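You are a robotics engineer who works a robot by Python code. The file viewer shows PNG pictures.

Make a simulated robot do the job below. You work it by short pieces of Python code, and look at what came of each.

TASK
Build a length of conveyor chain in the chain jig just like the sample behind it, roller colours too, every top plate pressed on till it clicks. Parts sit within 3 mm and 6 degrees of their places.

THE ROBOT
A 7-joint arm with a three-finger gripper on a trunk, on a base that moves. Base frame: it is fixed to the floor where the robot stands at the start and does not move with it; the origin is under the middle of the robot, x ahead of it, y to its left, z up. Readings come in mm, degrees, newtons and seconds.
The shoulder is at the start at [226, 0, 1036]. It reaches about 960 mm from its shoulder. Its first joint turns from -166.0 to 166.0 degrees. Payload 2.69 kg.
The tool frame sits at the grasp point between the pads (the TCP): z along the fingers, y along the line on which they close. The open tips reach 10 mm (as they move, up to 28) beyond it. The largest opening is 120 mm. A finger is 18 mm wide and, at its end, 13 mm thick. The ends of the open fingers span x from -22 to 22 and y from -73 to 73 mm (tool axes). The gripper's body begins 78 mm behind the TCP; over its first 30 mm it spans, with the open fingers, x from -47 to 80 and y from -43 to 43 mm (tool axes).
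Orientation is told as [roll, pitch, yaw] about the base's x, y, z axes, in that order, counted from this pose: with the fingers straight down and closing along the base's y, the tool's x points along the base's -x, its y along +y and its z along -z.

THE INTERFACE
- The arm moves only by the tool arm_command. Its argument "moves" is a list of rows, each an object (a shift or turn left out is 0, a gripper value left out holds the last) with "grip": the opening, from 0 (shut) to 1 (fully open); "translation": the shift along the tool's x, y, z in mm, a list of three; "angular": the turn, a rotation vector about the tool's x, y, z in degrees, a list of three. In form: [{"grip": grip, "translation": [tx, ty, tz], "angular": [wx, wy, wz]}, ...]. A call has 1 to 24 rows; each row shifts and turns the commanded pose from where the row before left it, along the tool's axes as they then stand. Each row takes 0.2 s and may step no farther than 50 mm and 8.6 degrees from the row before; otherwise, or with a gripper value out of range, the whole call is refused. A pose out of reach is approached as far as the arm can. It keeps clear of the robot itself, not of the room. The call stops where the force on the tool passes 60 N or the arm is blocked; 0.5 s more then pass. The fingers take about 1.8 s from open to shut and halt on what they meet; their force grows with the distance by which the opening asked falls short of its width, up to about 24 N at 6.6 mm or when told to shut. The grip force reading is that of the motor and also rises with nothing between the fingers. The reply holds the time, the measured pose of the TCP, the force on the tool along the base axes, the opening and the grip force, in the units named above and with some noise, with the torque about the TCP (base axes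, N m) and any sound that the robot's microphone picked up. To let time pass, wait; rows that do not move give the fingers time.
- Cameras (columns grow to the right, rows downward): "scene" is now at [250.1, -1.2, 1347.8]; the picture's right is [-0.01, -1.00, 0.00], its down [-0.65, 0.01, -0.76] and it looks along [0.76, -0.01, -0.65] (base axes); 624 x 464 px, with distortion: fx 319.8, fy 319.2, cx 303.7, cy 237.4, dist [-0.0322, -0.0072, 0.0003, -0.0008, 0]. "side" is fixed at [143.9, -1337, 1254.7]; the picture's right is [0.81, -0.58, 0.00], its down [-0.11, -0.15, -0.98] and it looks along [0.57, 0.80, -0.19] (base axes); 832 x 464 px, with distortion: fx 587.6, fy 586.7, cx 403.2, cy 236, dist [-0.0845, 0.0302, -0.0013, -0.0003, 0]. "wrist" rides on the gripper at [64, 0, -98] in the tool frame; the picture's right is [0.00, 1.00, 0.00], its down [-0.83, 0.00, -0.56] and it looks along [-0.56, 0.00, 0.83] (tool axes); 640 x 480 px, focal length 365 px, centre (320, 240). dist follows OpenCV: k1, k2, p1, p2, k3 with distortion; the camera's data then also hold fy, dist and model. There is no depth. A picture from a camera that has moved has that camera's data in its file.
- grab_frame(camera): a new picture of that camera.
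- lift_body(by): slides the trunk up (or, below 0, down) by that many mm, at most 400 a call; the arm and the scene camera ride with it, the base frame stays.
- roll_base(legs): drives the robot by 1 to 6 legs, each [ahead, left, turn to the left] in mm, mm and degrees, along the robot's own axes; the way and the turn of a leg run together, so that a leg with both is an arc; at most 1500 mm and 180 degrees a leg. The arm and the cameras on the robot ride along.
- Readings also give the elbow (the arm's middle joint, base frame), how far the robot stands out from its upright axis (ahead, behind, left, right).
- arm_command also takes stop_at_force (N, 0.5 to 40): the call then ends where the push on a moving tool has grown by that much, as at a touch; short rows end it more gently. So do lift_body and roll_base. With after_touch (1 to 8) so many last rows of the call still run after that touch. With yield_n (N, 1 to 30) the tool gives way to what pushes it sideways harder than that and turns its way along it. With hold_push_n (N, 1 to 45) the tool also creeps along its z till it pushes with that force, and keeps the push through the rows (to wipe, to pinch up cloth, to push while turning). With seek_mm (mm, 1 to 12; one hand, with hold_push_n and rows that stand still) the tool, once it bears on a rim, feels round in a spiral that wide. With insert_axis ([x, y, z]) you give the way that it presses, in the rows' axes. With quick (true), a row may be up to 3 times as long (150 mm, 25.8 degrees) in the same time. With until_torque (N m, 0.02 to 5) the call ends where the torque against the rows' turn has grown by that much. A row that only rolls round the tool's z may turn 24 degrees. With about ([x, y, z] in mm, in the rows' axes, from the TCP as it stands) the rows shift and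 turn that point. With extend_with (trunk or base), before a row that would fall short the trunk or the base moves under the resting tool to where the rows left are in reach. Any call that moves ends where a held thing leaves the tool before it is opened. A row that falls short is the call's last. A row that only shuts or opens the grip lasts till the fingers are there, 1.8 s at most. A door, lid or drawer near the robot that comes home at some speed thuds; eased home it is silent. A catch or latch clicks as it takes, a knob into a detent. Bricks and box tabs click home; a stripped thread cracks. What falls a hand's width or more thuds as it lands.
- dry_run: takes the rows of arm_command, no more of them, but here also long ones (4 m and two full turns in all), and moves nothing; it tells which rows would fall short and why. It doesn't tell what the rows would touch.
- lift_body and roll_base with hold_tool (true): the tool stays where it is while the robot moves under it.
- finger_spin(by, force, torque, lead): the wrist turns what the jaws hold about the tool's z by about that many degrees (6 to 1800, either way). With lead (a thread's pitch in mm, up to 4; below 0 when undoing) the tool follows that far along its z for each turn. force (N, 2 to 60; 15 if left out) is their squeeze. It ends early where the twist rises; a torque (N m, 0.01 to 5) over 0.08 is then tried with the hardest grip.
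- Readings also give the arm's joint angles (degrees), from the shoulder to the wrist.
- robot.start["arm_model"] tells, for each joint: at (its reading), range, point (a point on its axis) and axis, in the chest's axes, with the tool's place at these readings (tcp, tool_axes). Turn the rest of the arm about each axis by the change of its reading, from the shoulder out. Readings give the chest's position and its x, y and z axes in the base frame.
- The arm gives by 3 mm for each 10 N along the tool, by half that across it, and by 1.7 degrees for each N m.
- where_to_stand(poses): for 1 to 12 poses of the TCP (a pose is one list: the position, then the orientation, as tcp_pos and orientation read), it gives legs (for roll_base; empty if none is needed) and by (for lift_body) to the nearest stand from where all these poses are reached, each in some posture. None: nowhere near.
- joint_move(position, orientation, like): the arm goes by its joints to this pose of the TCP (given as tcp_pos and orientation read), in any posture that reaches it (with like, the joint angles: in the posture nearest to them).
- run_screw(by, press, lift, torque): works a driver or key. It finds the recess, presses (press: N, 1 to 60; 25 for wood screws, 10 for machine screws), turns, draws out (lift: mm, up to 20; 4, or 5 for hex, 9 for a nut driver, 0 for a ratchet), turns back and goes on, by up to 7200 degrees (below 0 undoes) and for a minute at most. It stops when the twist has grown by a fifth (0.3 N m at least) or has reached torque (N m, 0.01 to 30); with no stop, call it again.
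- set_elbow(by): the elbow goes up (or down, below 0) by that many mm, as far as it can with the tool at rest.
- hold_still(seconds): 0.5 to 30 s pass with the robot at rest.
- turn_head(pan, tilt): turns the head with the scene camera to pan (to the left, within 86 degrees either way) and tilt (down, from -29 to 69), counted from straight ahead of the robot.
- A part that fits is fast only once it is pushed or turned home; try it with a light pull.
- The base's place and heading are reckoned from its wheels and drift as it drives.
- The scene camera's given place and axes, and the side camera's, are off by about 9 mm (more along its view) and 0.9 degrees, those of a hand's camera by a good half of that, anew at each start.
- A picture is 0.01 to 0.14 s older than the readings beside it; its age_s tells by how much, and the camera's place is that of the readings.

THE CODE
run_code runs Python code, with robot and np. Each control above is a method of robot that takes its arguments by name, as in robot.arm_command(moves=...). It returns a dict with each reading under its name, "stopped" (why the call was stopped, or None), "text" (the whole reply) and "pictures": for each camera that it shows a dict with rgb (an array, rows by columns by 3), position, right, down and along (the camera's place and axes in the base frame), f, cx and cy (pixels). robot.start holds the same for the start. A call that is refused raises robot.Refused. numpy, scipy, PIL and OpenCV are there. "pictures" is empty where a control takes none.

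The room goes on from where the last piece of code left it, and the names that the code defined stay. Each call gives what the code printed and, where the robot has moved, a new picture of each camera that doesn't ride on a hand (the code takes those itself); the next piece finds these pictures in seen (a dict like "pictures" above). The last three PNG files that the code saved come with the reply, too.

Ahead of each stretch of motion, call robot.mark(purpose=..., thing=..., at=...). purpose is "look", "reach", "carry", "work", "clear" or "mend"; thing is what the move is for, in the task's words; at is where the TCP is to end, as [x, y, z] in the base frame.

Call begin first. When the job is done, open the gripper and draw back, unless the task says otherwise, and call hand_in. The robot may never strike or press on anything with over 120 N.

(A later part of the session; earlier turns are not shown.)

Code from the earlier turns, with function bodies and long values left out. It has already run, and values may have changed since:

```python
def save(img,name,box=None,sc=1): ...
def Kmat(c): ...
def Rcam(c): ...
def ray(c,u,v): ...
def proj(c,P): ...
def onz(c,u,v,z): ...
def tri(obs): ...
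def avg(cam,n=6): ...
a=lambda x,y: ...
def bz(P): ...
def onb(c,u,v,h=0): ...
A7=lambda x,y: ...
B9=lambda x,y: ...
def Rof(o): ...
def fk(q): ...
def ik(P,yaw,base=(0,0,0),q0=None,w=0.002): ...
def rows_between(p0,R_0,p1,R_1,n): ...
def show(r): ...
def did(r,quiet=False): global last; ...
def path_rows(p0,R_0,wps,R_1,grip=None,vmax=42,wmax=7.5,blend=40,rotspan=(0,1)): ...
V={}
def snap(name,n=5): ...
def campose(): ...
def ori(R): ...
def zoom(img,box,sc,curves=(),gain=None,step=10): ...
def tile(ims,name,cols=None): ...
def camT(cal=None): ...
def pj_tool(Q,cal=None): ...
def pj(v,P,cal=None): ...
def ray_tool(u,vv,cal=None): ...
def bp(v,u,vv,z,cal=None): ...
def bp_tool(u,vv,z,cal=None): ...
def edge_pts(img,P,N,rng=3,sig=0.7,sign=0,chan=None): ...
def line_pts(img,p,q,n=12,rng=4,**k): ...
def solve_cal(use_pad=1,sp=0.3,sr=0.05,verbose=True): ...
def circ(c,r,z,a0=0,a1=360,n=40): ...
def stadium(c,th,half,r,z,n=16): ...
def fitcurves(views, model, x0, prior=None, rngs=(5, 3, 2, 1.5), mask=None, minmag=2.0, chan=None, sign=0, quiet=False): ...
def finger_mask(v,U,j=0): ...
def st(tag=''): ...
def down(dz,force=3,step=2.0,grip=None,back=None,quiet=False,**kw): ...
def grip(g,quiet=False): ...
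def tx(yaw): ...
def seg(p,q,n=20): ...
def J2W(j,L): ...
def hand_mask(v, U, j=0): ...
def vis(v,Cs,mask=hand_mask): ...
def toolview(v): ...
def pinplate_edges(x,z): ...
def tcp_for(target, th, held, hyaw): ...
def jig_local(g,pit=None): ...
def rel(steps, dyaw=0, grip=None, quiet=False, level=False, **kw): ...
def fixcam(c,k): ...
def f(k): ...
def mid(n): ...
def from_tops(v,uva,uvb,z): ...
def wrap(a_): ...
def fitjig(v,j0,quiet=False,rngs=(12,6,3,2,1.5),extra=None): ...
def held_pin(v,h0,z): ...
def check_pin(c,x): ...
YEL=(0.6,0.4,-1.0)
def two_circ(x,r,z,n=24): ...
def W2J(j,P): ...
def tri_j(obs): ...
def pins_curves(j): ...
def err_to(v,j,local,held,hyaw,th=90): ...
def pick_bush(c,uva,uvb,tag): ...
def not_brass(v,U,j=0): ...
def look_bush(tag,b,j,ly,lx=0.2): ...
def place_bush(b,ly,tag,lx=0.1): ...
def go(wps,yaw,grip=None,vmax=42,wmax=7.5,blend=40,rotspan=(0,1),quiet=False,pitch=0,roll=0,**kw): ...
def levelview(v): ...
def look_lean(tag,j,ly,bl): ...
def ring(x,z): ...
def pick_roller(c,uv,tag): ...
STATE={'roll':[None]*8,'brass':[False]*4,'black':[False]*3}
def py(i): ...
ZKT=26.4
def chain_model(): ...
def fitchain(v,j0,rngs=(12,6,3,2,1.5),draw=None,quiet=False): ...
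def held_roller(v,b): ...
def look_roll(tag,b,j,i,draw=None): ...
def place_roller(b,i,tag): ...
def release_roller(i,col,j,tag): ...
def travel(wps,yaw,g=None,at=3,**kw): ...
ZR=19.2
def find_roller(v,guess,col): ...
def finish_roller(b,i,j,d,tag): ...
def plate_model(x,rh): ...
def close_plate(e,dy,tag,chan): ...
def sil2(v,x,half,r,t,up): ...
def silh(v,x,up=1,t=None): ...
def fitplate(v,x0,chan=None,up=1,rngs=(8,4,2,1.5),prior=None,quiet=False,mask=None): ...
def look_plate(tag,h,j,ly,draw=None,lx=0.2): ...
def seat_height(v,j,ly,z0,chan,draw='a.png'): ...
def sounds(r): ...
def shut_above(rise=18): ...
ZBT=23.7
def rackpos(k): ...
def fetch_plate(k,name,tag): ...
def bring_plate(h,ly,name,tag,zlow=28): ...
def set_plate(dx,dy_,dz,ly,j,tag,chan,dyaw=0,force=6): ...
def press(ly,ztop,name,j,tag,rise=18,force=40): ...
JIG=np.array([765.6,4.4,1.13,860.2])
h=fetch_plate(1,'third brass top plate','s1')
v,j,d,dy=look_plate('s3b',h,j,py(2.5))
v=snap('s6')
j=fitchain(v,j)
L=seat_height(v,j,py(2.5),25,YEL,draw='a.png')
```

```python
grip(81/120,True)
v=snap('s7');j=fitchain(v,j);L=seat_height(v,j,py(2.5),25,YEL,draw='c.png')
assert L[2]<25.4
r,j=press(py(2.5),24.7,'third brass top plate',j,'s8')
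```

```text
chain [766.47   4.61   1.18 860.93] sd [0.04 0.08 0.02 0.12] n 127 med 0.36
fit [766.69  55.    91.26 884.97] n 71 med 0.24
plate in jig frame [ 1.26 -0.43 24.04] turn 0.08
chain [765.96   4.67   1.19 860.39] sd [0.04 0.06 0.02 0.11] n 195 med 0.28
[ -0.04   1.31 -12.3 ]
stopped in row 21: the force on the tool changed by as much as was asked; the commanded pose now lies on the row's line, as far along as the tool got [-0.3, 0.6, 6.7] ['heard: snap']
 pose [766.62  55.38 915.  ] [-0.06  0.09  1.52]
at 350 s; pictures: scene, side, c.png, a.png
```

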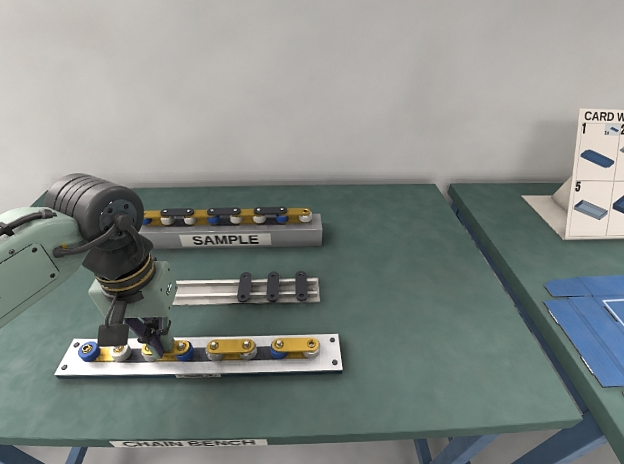

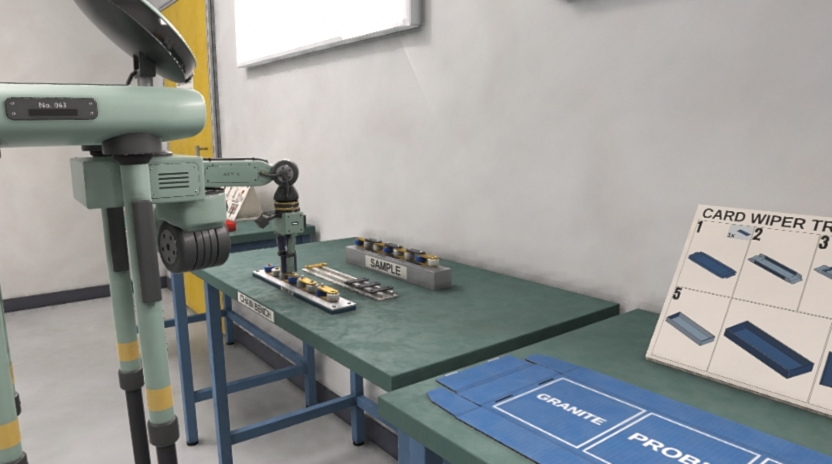

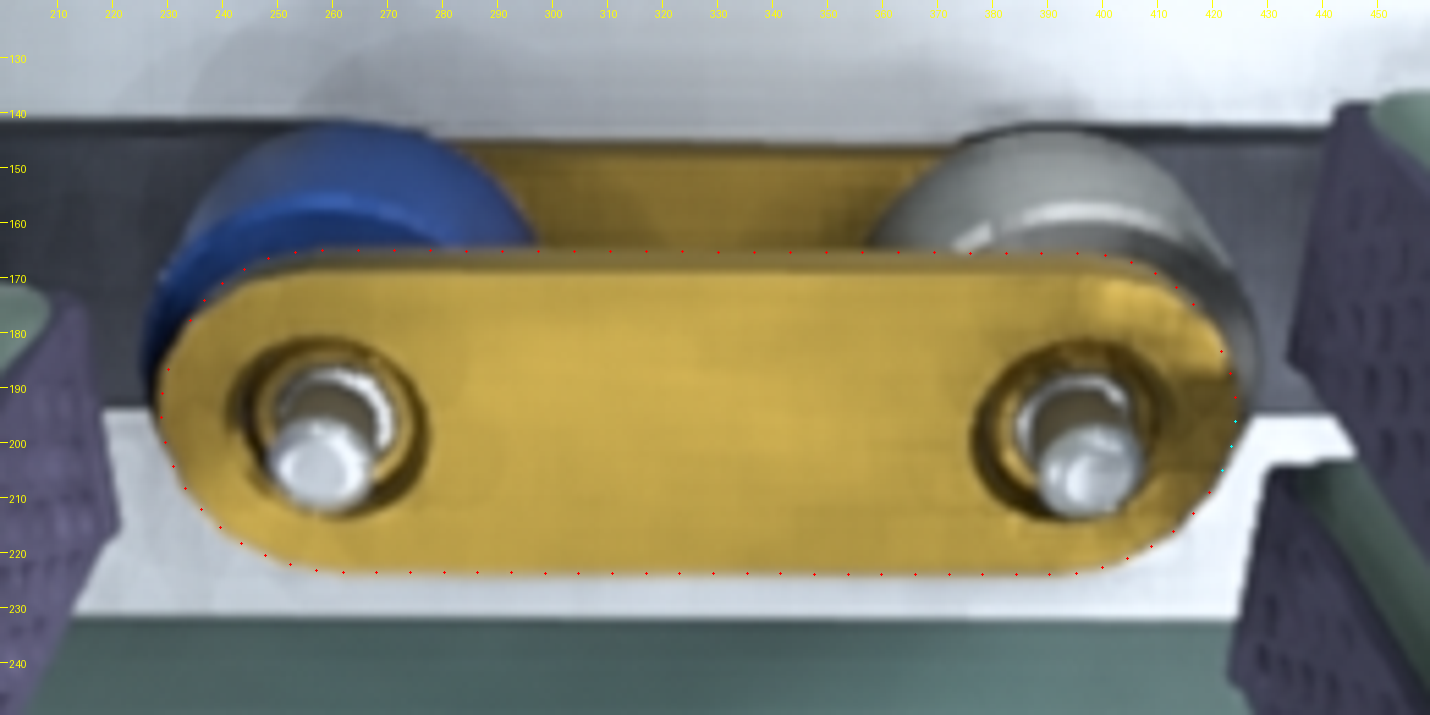

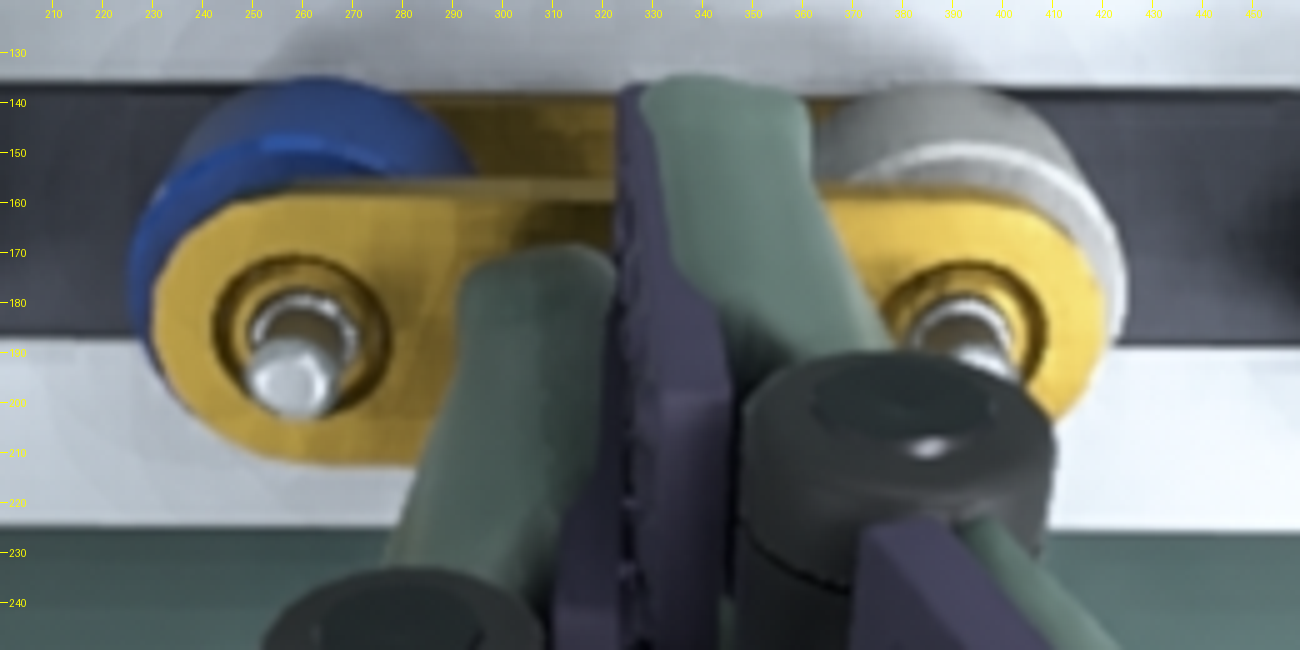

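```python
STATE['brass'][1]=True
_cm=chain_model
def chain_model():
    Cs,Oc=_cm();out=[]
    for C,ch,zt in Cs:
        if zt in(ZBT,ZKT) and len(C)==64:
            cy=C[:,1].mean();C=stadium([0.6,cy],90,25.4,11.38,zt,16)
            C=np.roll(C,-40,0)[:33]   # far half only: the near edge shows its side face
        elif zt==ZR: C=C+[0.6,0,0]
        out.append((C,ch,zt))
    return out,Oc
print([ (C[:,0].min().round(1),C[:,0].max().round(1)) for C,ch,zt in chain_model()[0] if zt==ZBT])
for nm in('s2b','r2b'):
    print(fitchain(V[nm],JIG,quiet=True))
h=fetch_plate(0,'fourth brass top plate','t1')
j,d,dy=bring_plate(h,py(0.5),'fourth brass top plate onto the left link','t2')
```

```text
[(np.float64(-0.6), np.float64(12.0)), (np.float64(-0.6), np.float64(12.0)), (np.float64(-0.6), np.float64(12.0))]
[766.73   4.95   1.1  859.86]
[766.06   4.12   1.01 859.82]
fit [903.49 171.14   1.17 863.18] n 84 med 0.16
fit [903.35 171.47   1.06 863.35] n 80 med 0.19
in tool [ 0.15 -0.13 28.34] 0.011445192404565319 85.9
opening 72.9 23.1 [0.2, 0.0, 0.4]
fit [ 0.04  0.5  90.23 21.97] n 80 med 0.18
opening 72.9
chain [766.99   4.32   1.12 858.84] sd [0.07 0.06 0.02 0.14] n 111 med 0.22
  target-held [  2.74  -1.57 -51.57] dyaw 0.31 tilt [ 0.18 -0.34]
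chain [767.89   3.06   1.1  861.33] sd [0.07 0.06 0.02 0.11] n 87 med 0.13
  target-held [ -0.61   0.29 -28.21] dyaw -0.05 tilt [-0.36  0.18]
at 363 s; pictures: scene, side, b.png, c.png, a.png
```

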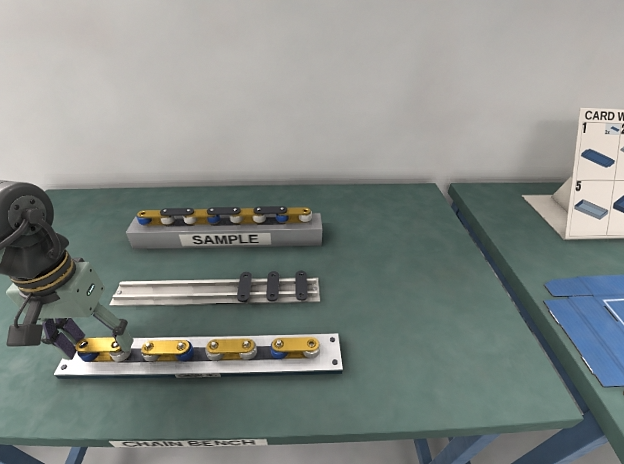

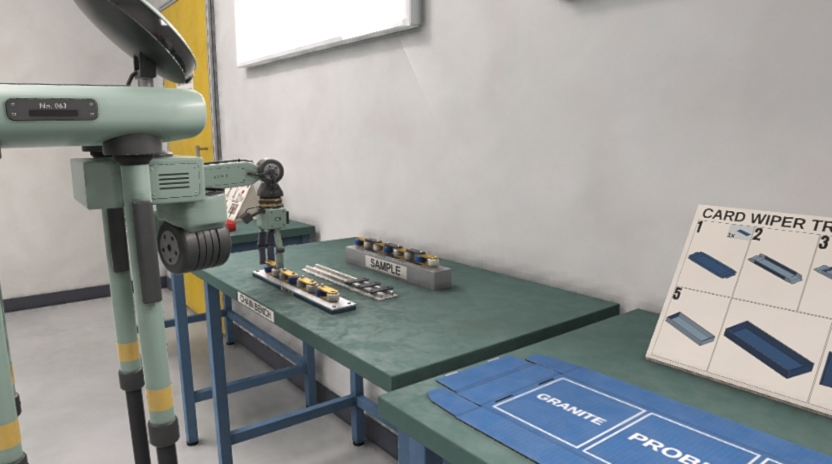

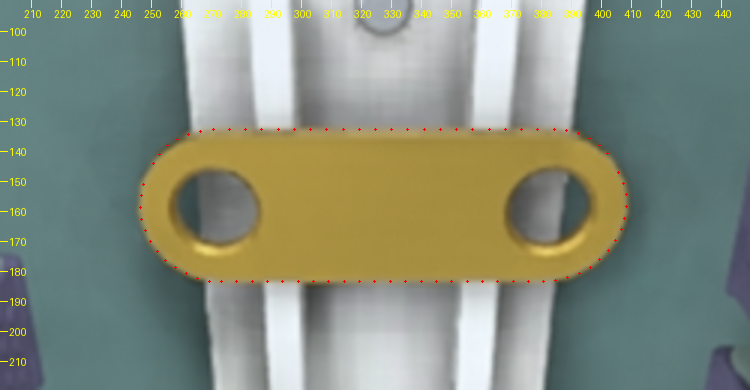

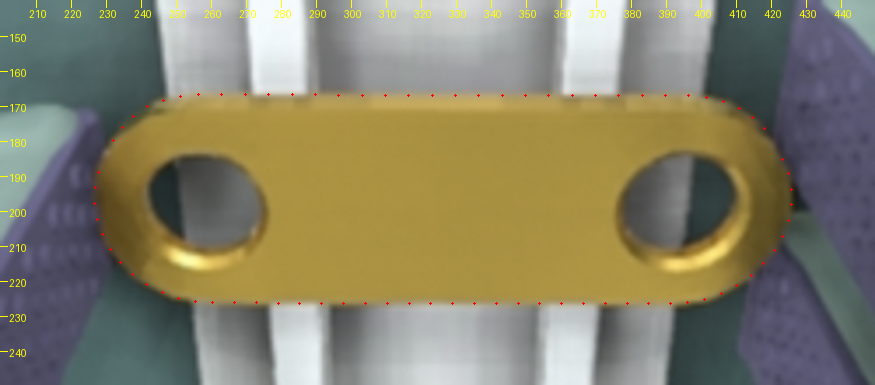

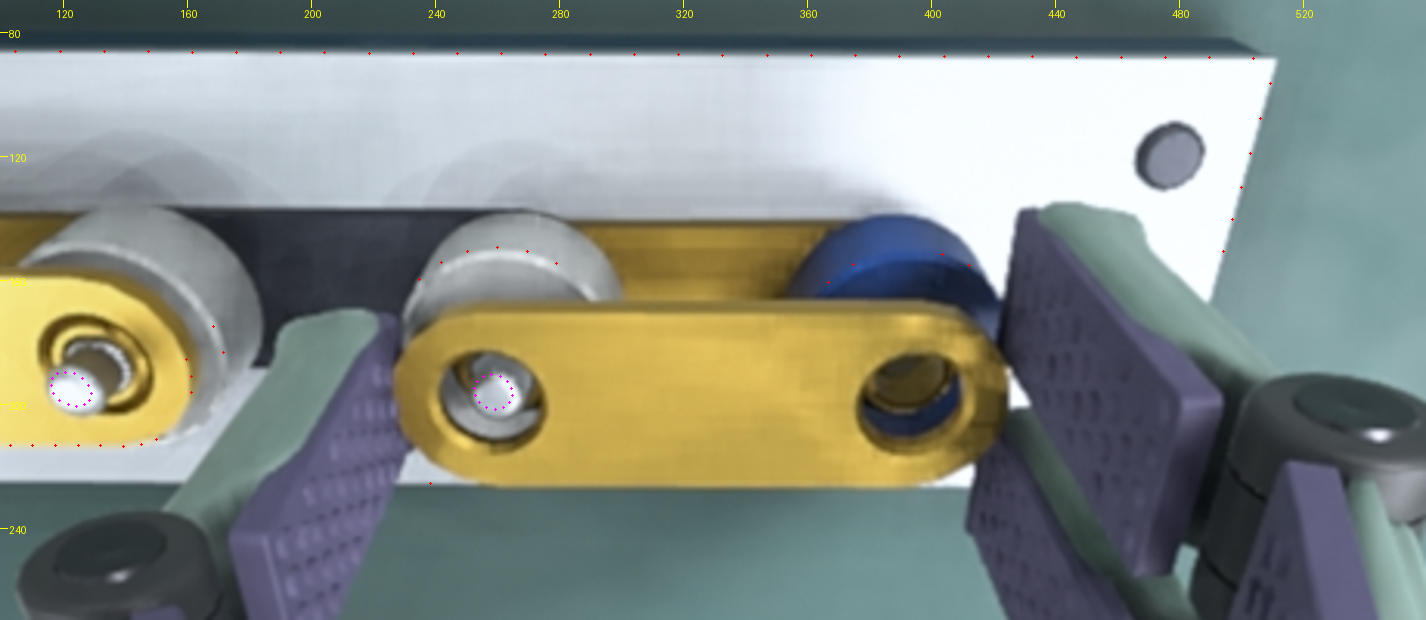

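```python
print(STATE, h, j, st())
```

```text
 pose [765.89 154.82 915.7 ] [-0.36  0.18  1.38]
{'roll': ['blue', 'white', 'white', 'blue', 'white', 'white', 'blue', 'white'], 'brass': [False, True, True, True], 'black': [False, False, False]} [ 0.04  0.5  90.23 21.97] [767.89   3.06   1.1  861.33] (array([765.89, 154.82, 915.7 ]), array([[-1.  , -0.02, -0.  ],
       [-0.02,  1.  , -0.01],
       [ 0.  , -0.01, -1.  ]]))
at 363 s; pictures: none, as the robot has not moved
```

```python
v=set_plate(-0.25,0.3,9.5,py(0.5),j,'t3',YEL)
v,j,d,dy=look_plate('t3b',h,j,py(0.5),draw=('a.png',(100,70,560,270),3.1));print(d,dy)
```

```text
True [0.2, 0.1, 0.7] []
 pose [763.94 157.17 909.84] [-0.01  0.14  1.43]
chain [765.75   5.22   1.1  860.29] sd [0.06 0.06 0.02 0.08] n 99 med 0.09
  target-held [ -0.81  -0.07 -23.38] dyaw -0.1 tilt [-0.01  0.14]
[ -0.81  -0.07 -23.38] -0.10168342578769796
at 365 s; pictures: scene, side, b.png, a.png
```

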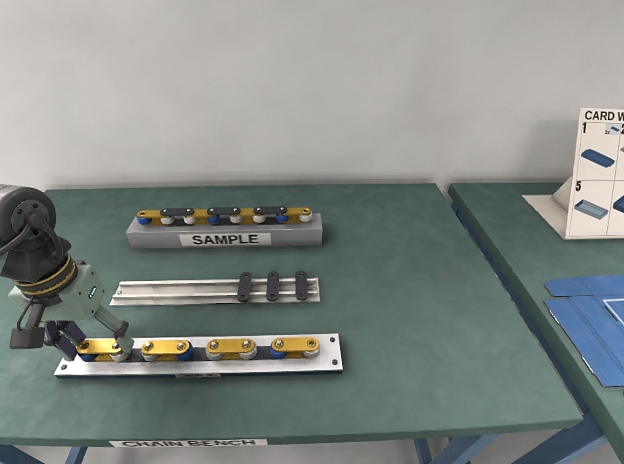

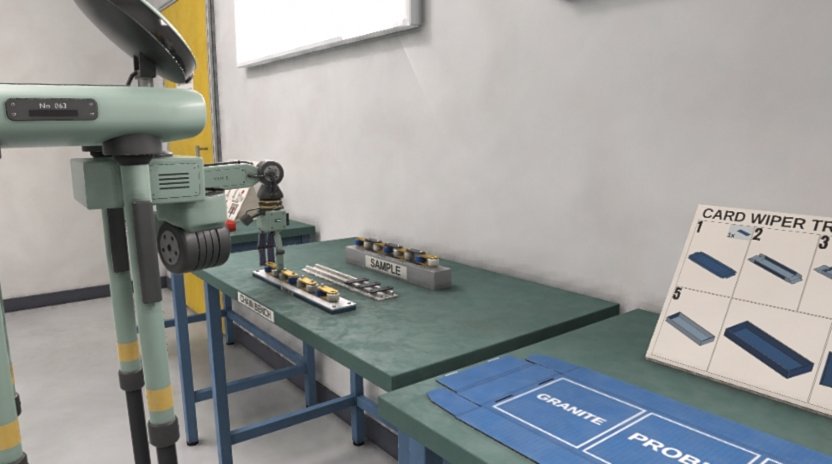

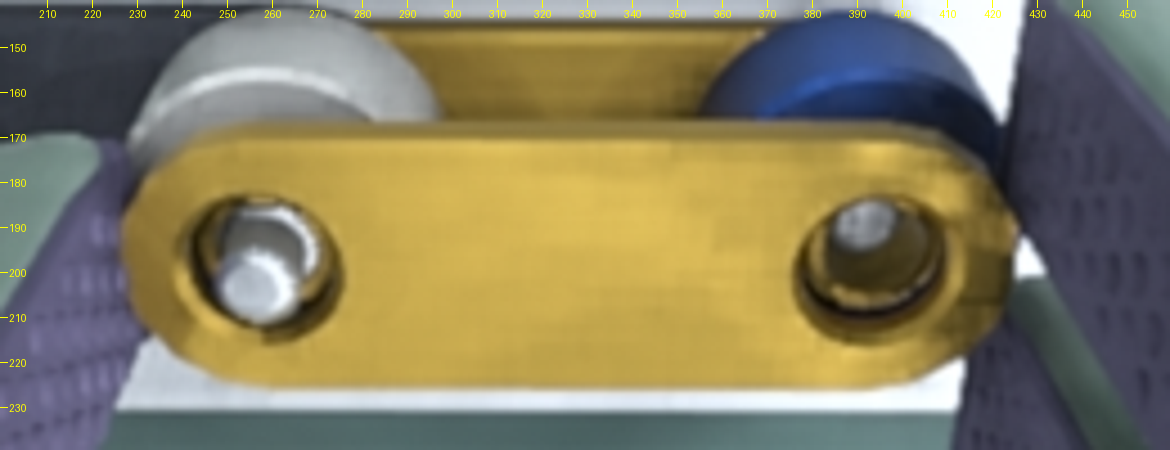

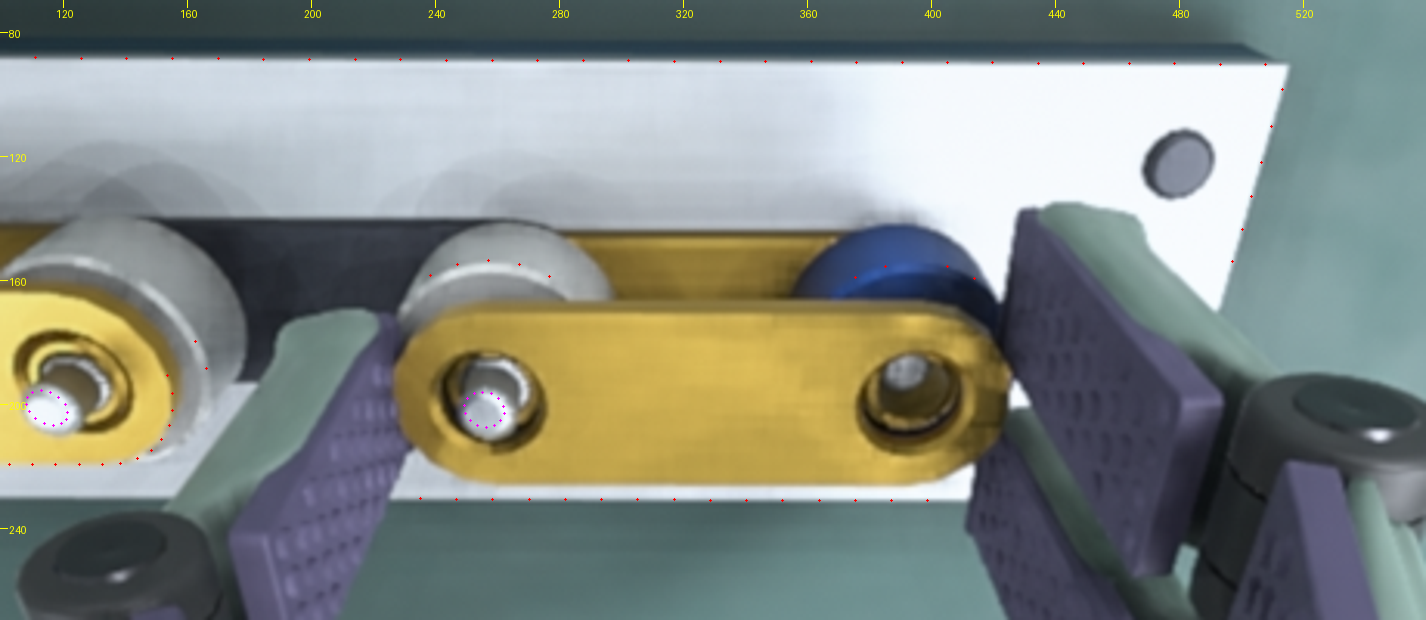

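```python
rel([[-0.6,0,0]],quiet=True)
grip(75.5/120,True);grip(81/120,True)
v=snap('t4');j=fitchain(v,j);L=seat_height(v,j,py(0.5),25,YEL)
```

```text
chain [766.17   4.41   1.07 860.6 ] sd [0.07 0.08 0.02 0.11] n 97 med 0.13
fit [764.22 156.72  91.6  885.1 ] n 71 med 0.17
plate in jig frame [ 0.89 -0.07 24.5 ] turn 0.53
at 367 s; pictures: scene, side, a.png
```

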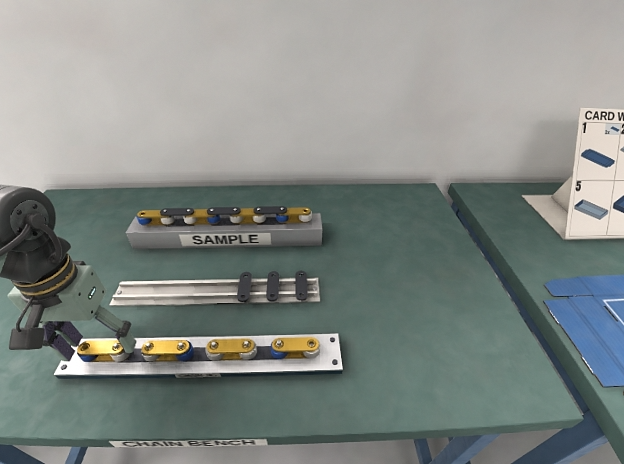

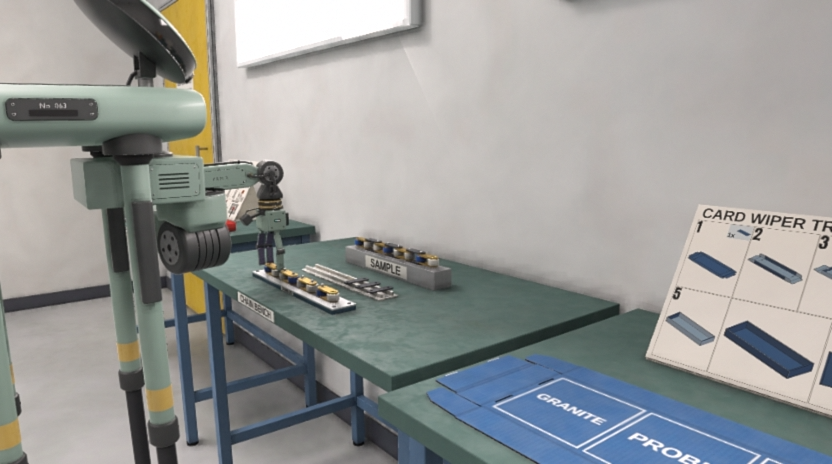

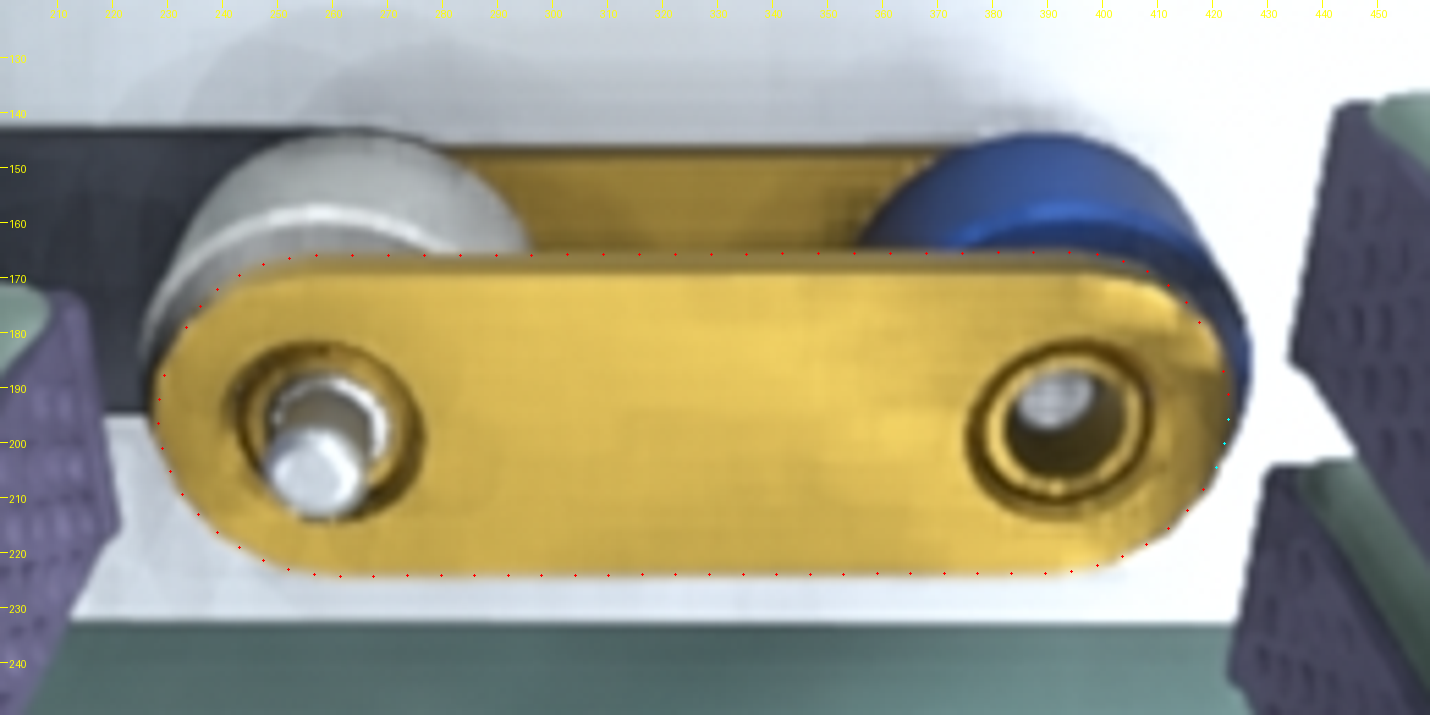

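```python
r,j=press(py(0.5),24.7,'fourth brass top plate',j,'t5')
```

```text
chain [767.37   4.89   1.13 859.97] sd [0.07 0.05 0.03 0.1 ] n 141 med 0.19
[  0.53   0.94 -13.9 ]
stopped in row 21: the force on the tool changed by as much as was asked; the commanded pose now lies on the row's line, as far along as the tool got [0.8, 1.5, 5.0] ['heard: snap']
 pose [765.68 156.68 915.33] [-0.13  0.06  1.43]
at 373 s; pictures: scene, side, a.png
```

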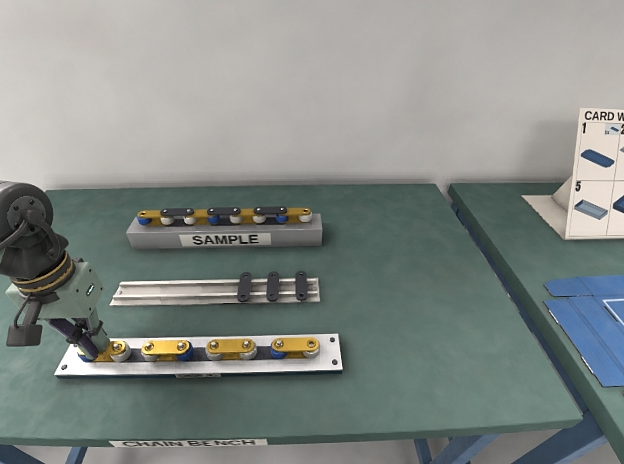

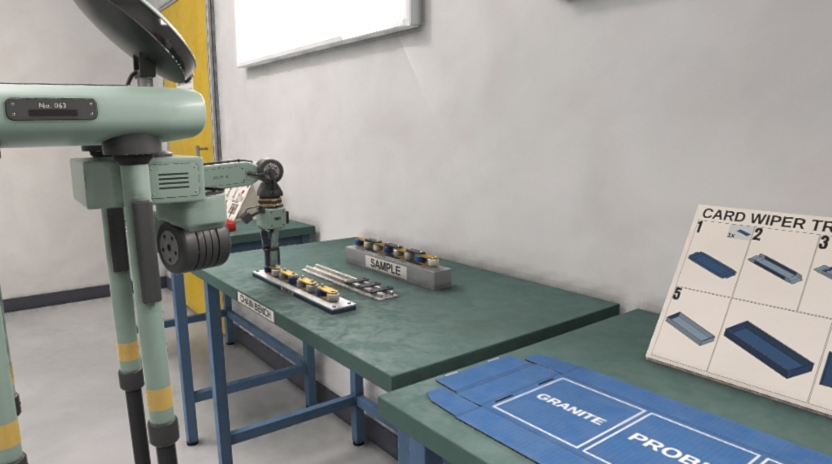

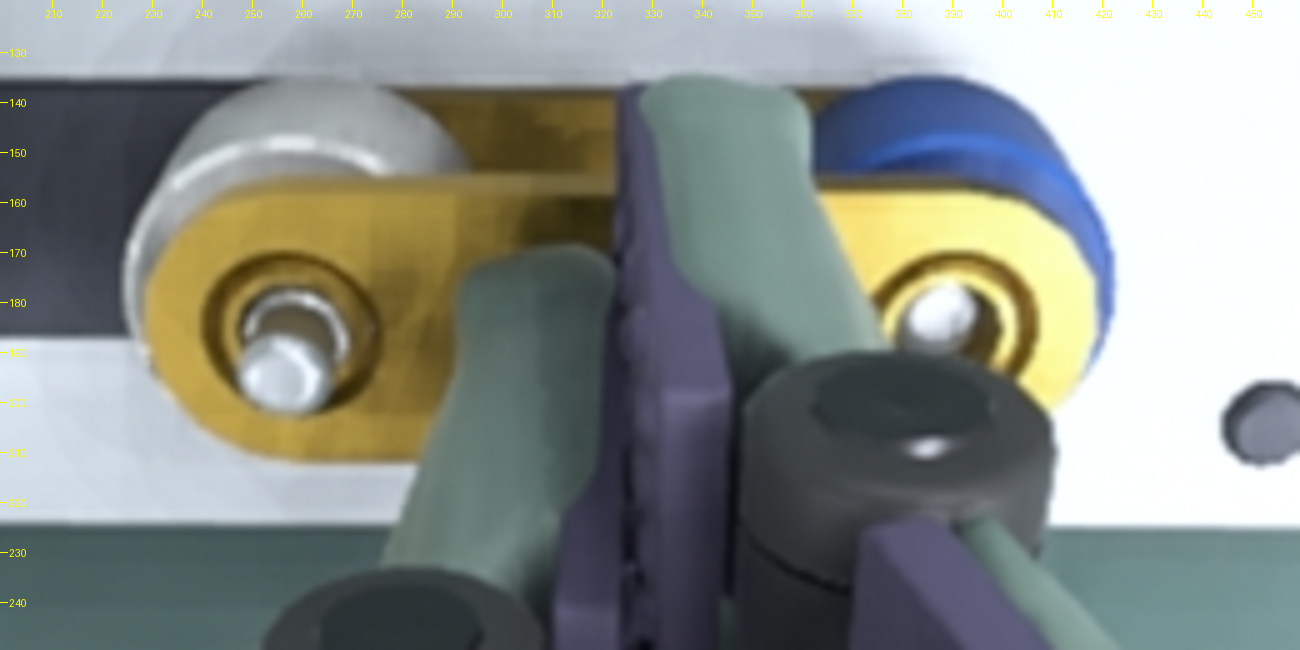

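```python
STATE['brass'][0]=True
ZKT=28.0
print(rackpos(4))
h=fetch_plate(4,'first black top plate','k4');print(h)
```

```text
[907.18 -48.85 863.4 ]
fit [906.81 -48.84   1.   864.58] n 82 med 0.13
fit [905.1  -48.47   1.08 863.83] n 75 med 0.11
in tool [-1.33  0.21 27.41] -0.2566258158867498 85.8
opening 73.3 22.9 [0.1, 0.1, 0.3]
fit [ 1.2   0.19 90.03 21.79] n 58 med 0.11
[ 1.2   0.19 90.03 21.79]
at 380 s; pictures: scene, side, b.png, c.png
```

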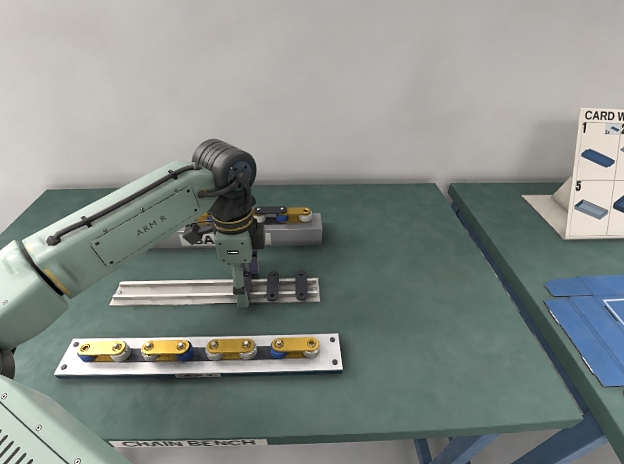

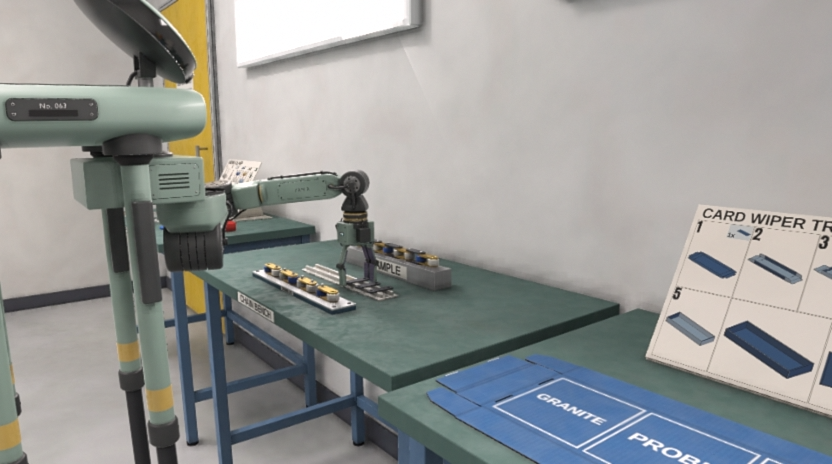

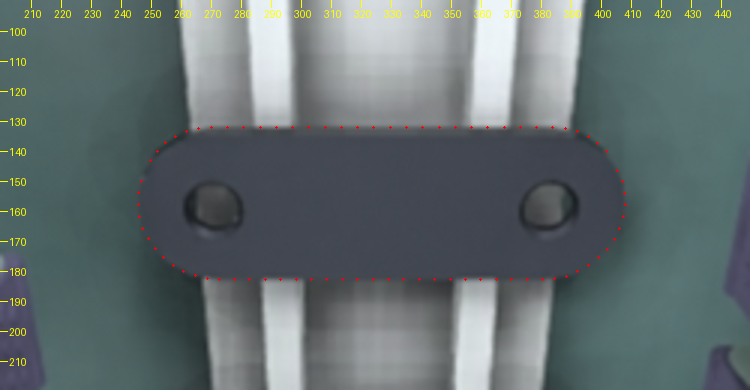

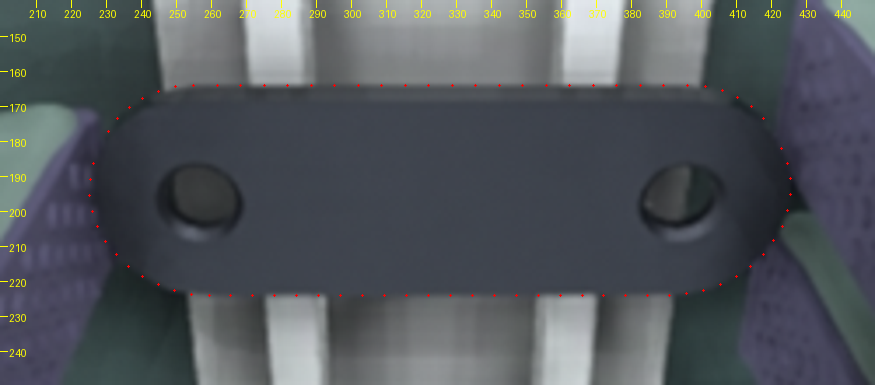

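```python
j,d,dy=bring_plate(h,py(1.5),'first black top plate','k4c',zlow=34.5);print(j,d,dy)
```

```text
opening 73.3
chain [766.97   5.43   1.22 859.64] sd [0.04 0.06 0.02 0.09] n 129 med 0.15
  target-held [  2.25  -2.3  -52.52] dyaw 0.25 tilt [ 0.29 -0.04]
chain [766.21   4.46   1.2  859.27] sd [0.04 0.06 0.02 0.07] n 110 med 0.12
  target-held [ -0.25   1.43 -34.07] dyaw -0.22 tilt [-0.26  0.07]
[766.21   4.46   1.2  859.27] [ -0.25   1.43 -34.07] -0.22406492233255904
at 386 s; pictures: scene, side, a.png
```

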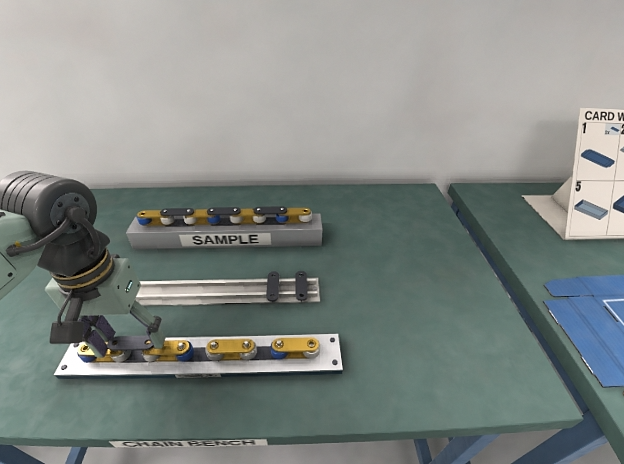

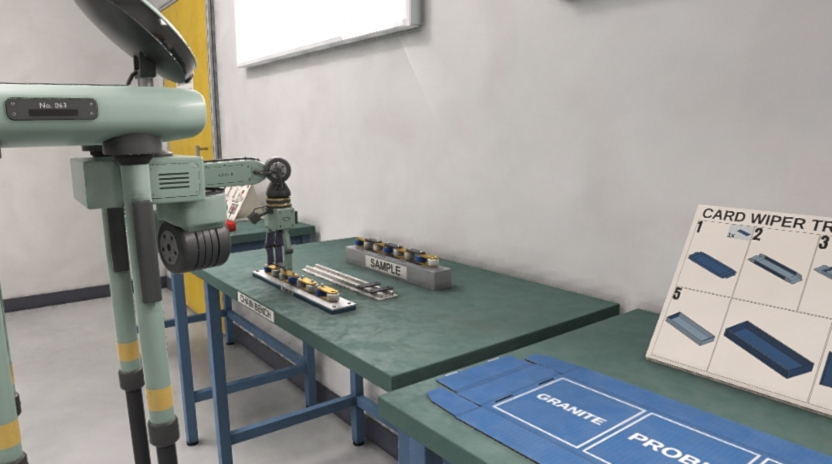

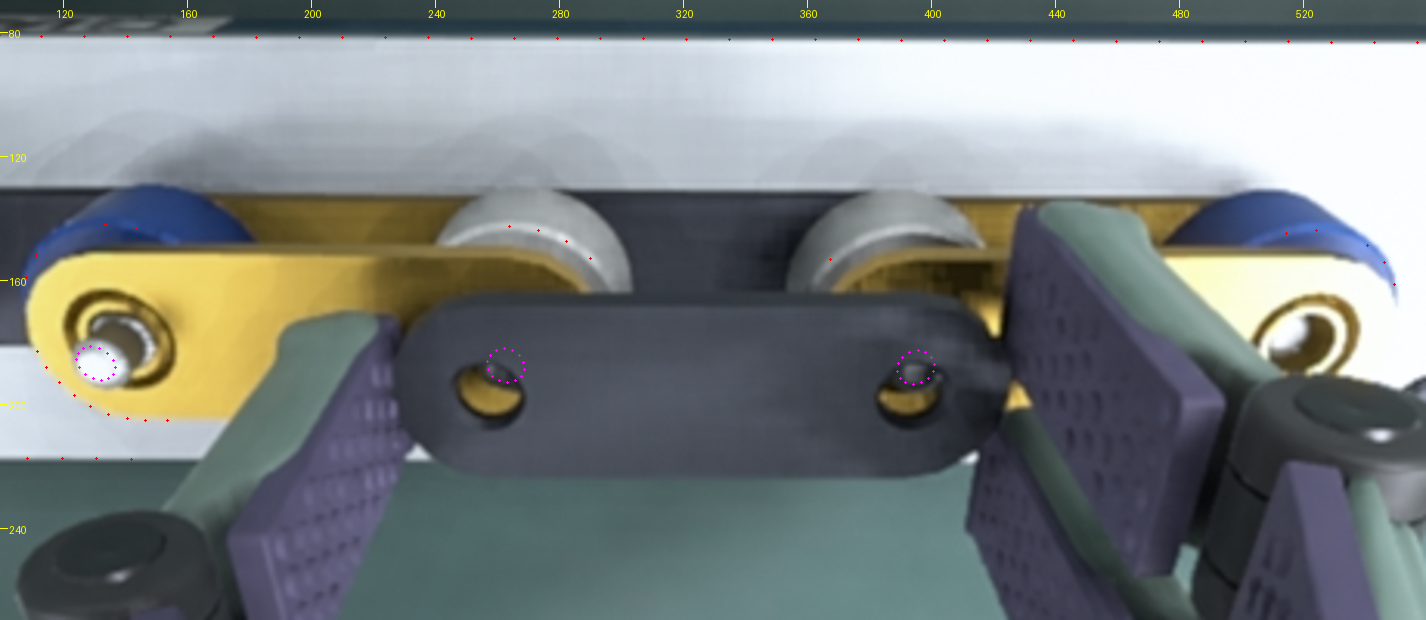

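```python
v=snap('k4d')
def pins_overlay(v,j,h,idx,lx=0.5):
    out=[]
    for i in idx: out.append((pj(v,J2W(j,circ([lx,py(i)],2.3,31,n=24))),'magenta'))
    c,s=np.cos(np.radians(h[2])),np.sin(np.radians(h[2]))
    for sg in(-1,1):
        cc=[h[0]+sg*25.4*c,h[1]+sg*25.4*s]
        out.append((pj_tool(circ(cc,4.2,h[3],n=30)),'red'));out.append((pj_tool(circ(cc,3.4,h[3]+4.2,n=30)),'cyan'))
    return out
ov=pins_overlay(v,j,h,[1,2,3])
im=np.clip((v['rgb']/255.)**0.6*255,0,255).astype(np.uint8)
tile([zoom(im,(110,160,170,220),8,ov),zoom(im,(230,165,290,225),8,ov),zoom(im,(365,165,425,225),8,ov)],'a.png')
```

```text
at 386 s; pictures: a.png
```

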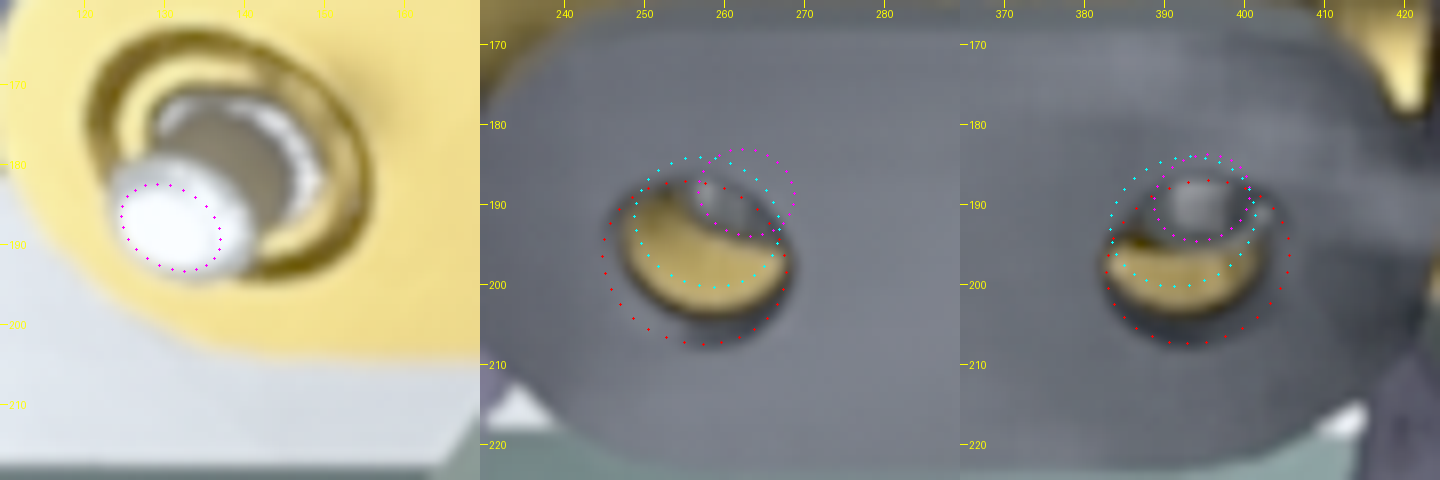

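```python
v=set_plate(0.05,1.2,9,py(1.5),j,'k4e',None)
v,j,d,dy=look_plate('k4f',h,j,py(1.5),lx=0.5);print(d,dy)
```

```text
True [-0.6, 0.0, 1.8] []
 pose [767.08 106.32 913.59] [-0.17  0.01  1.44]
chain [767.41   4.46   1.17 859.24] sd [0.04 0.06 0.02 0.07] n 107 med 0.11
  target-held [ -0.04  -0.35 -28.37] dyaw -0.24 tilt [-0.17  0.01]
[ -0.04  -0.35 -28.37] -0.2383772179512107
at 388 s; pictures: scene, side, b.png
```

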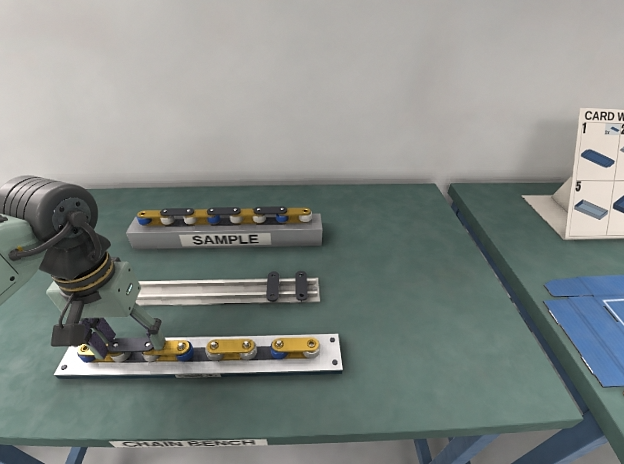

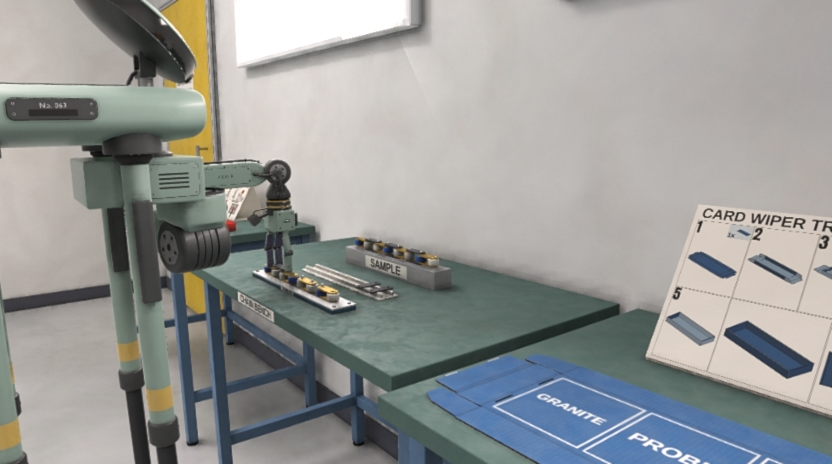

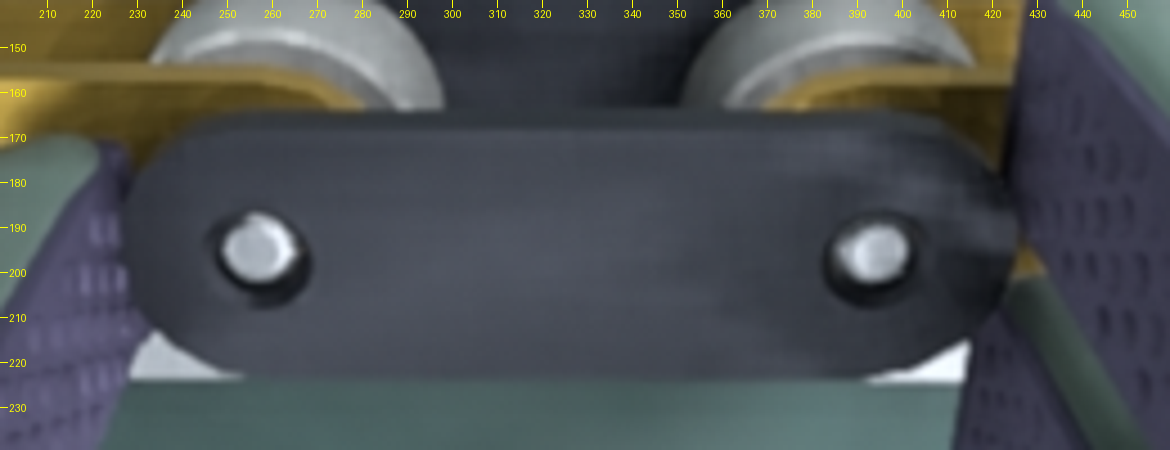

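```python
grip(76/120,True);grip(81/120,True)
v=snap('k4g');j=fitchain(v,j);L=seat_height(v,j,py(1.5),29.5,None)
```

```text
chain [765.83   4.6    1.06 859.33] sd [0.04 0.07 0.02 0.08] n 111 med 0.1
fit [764.14 106.45  90.81 889.28] n 75 med 0.18
plate in jig frame [ 0.19  0.26 29.94] turn -0.25
at 389 s; pictures: scene, side, a.png
```

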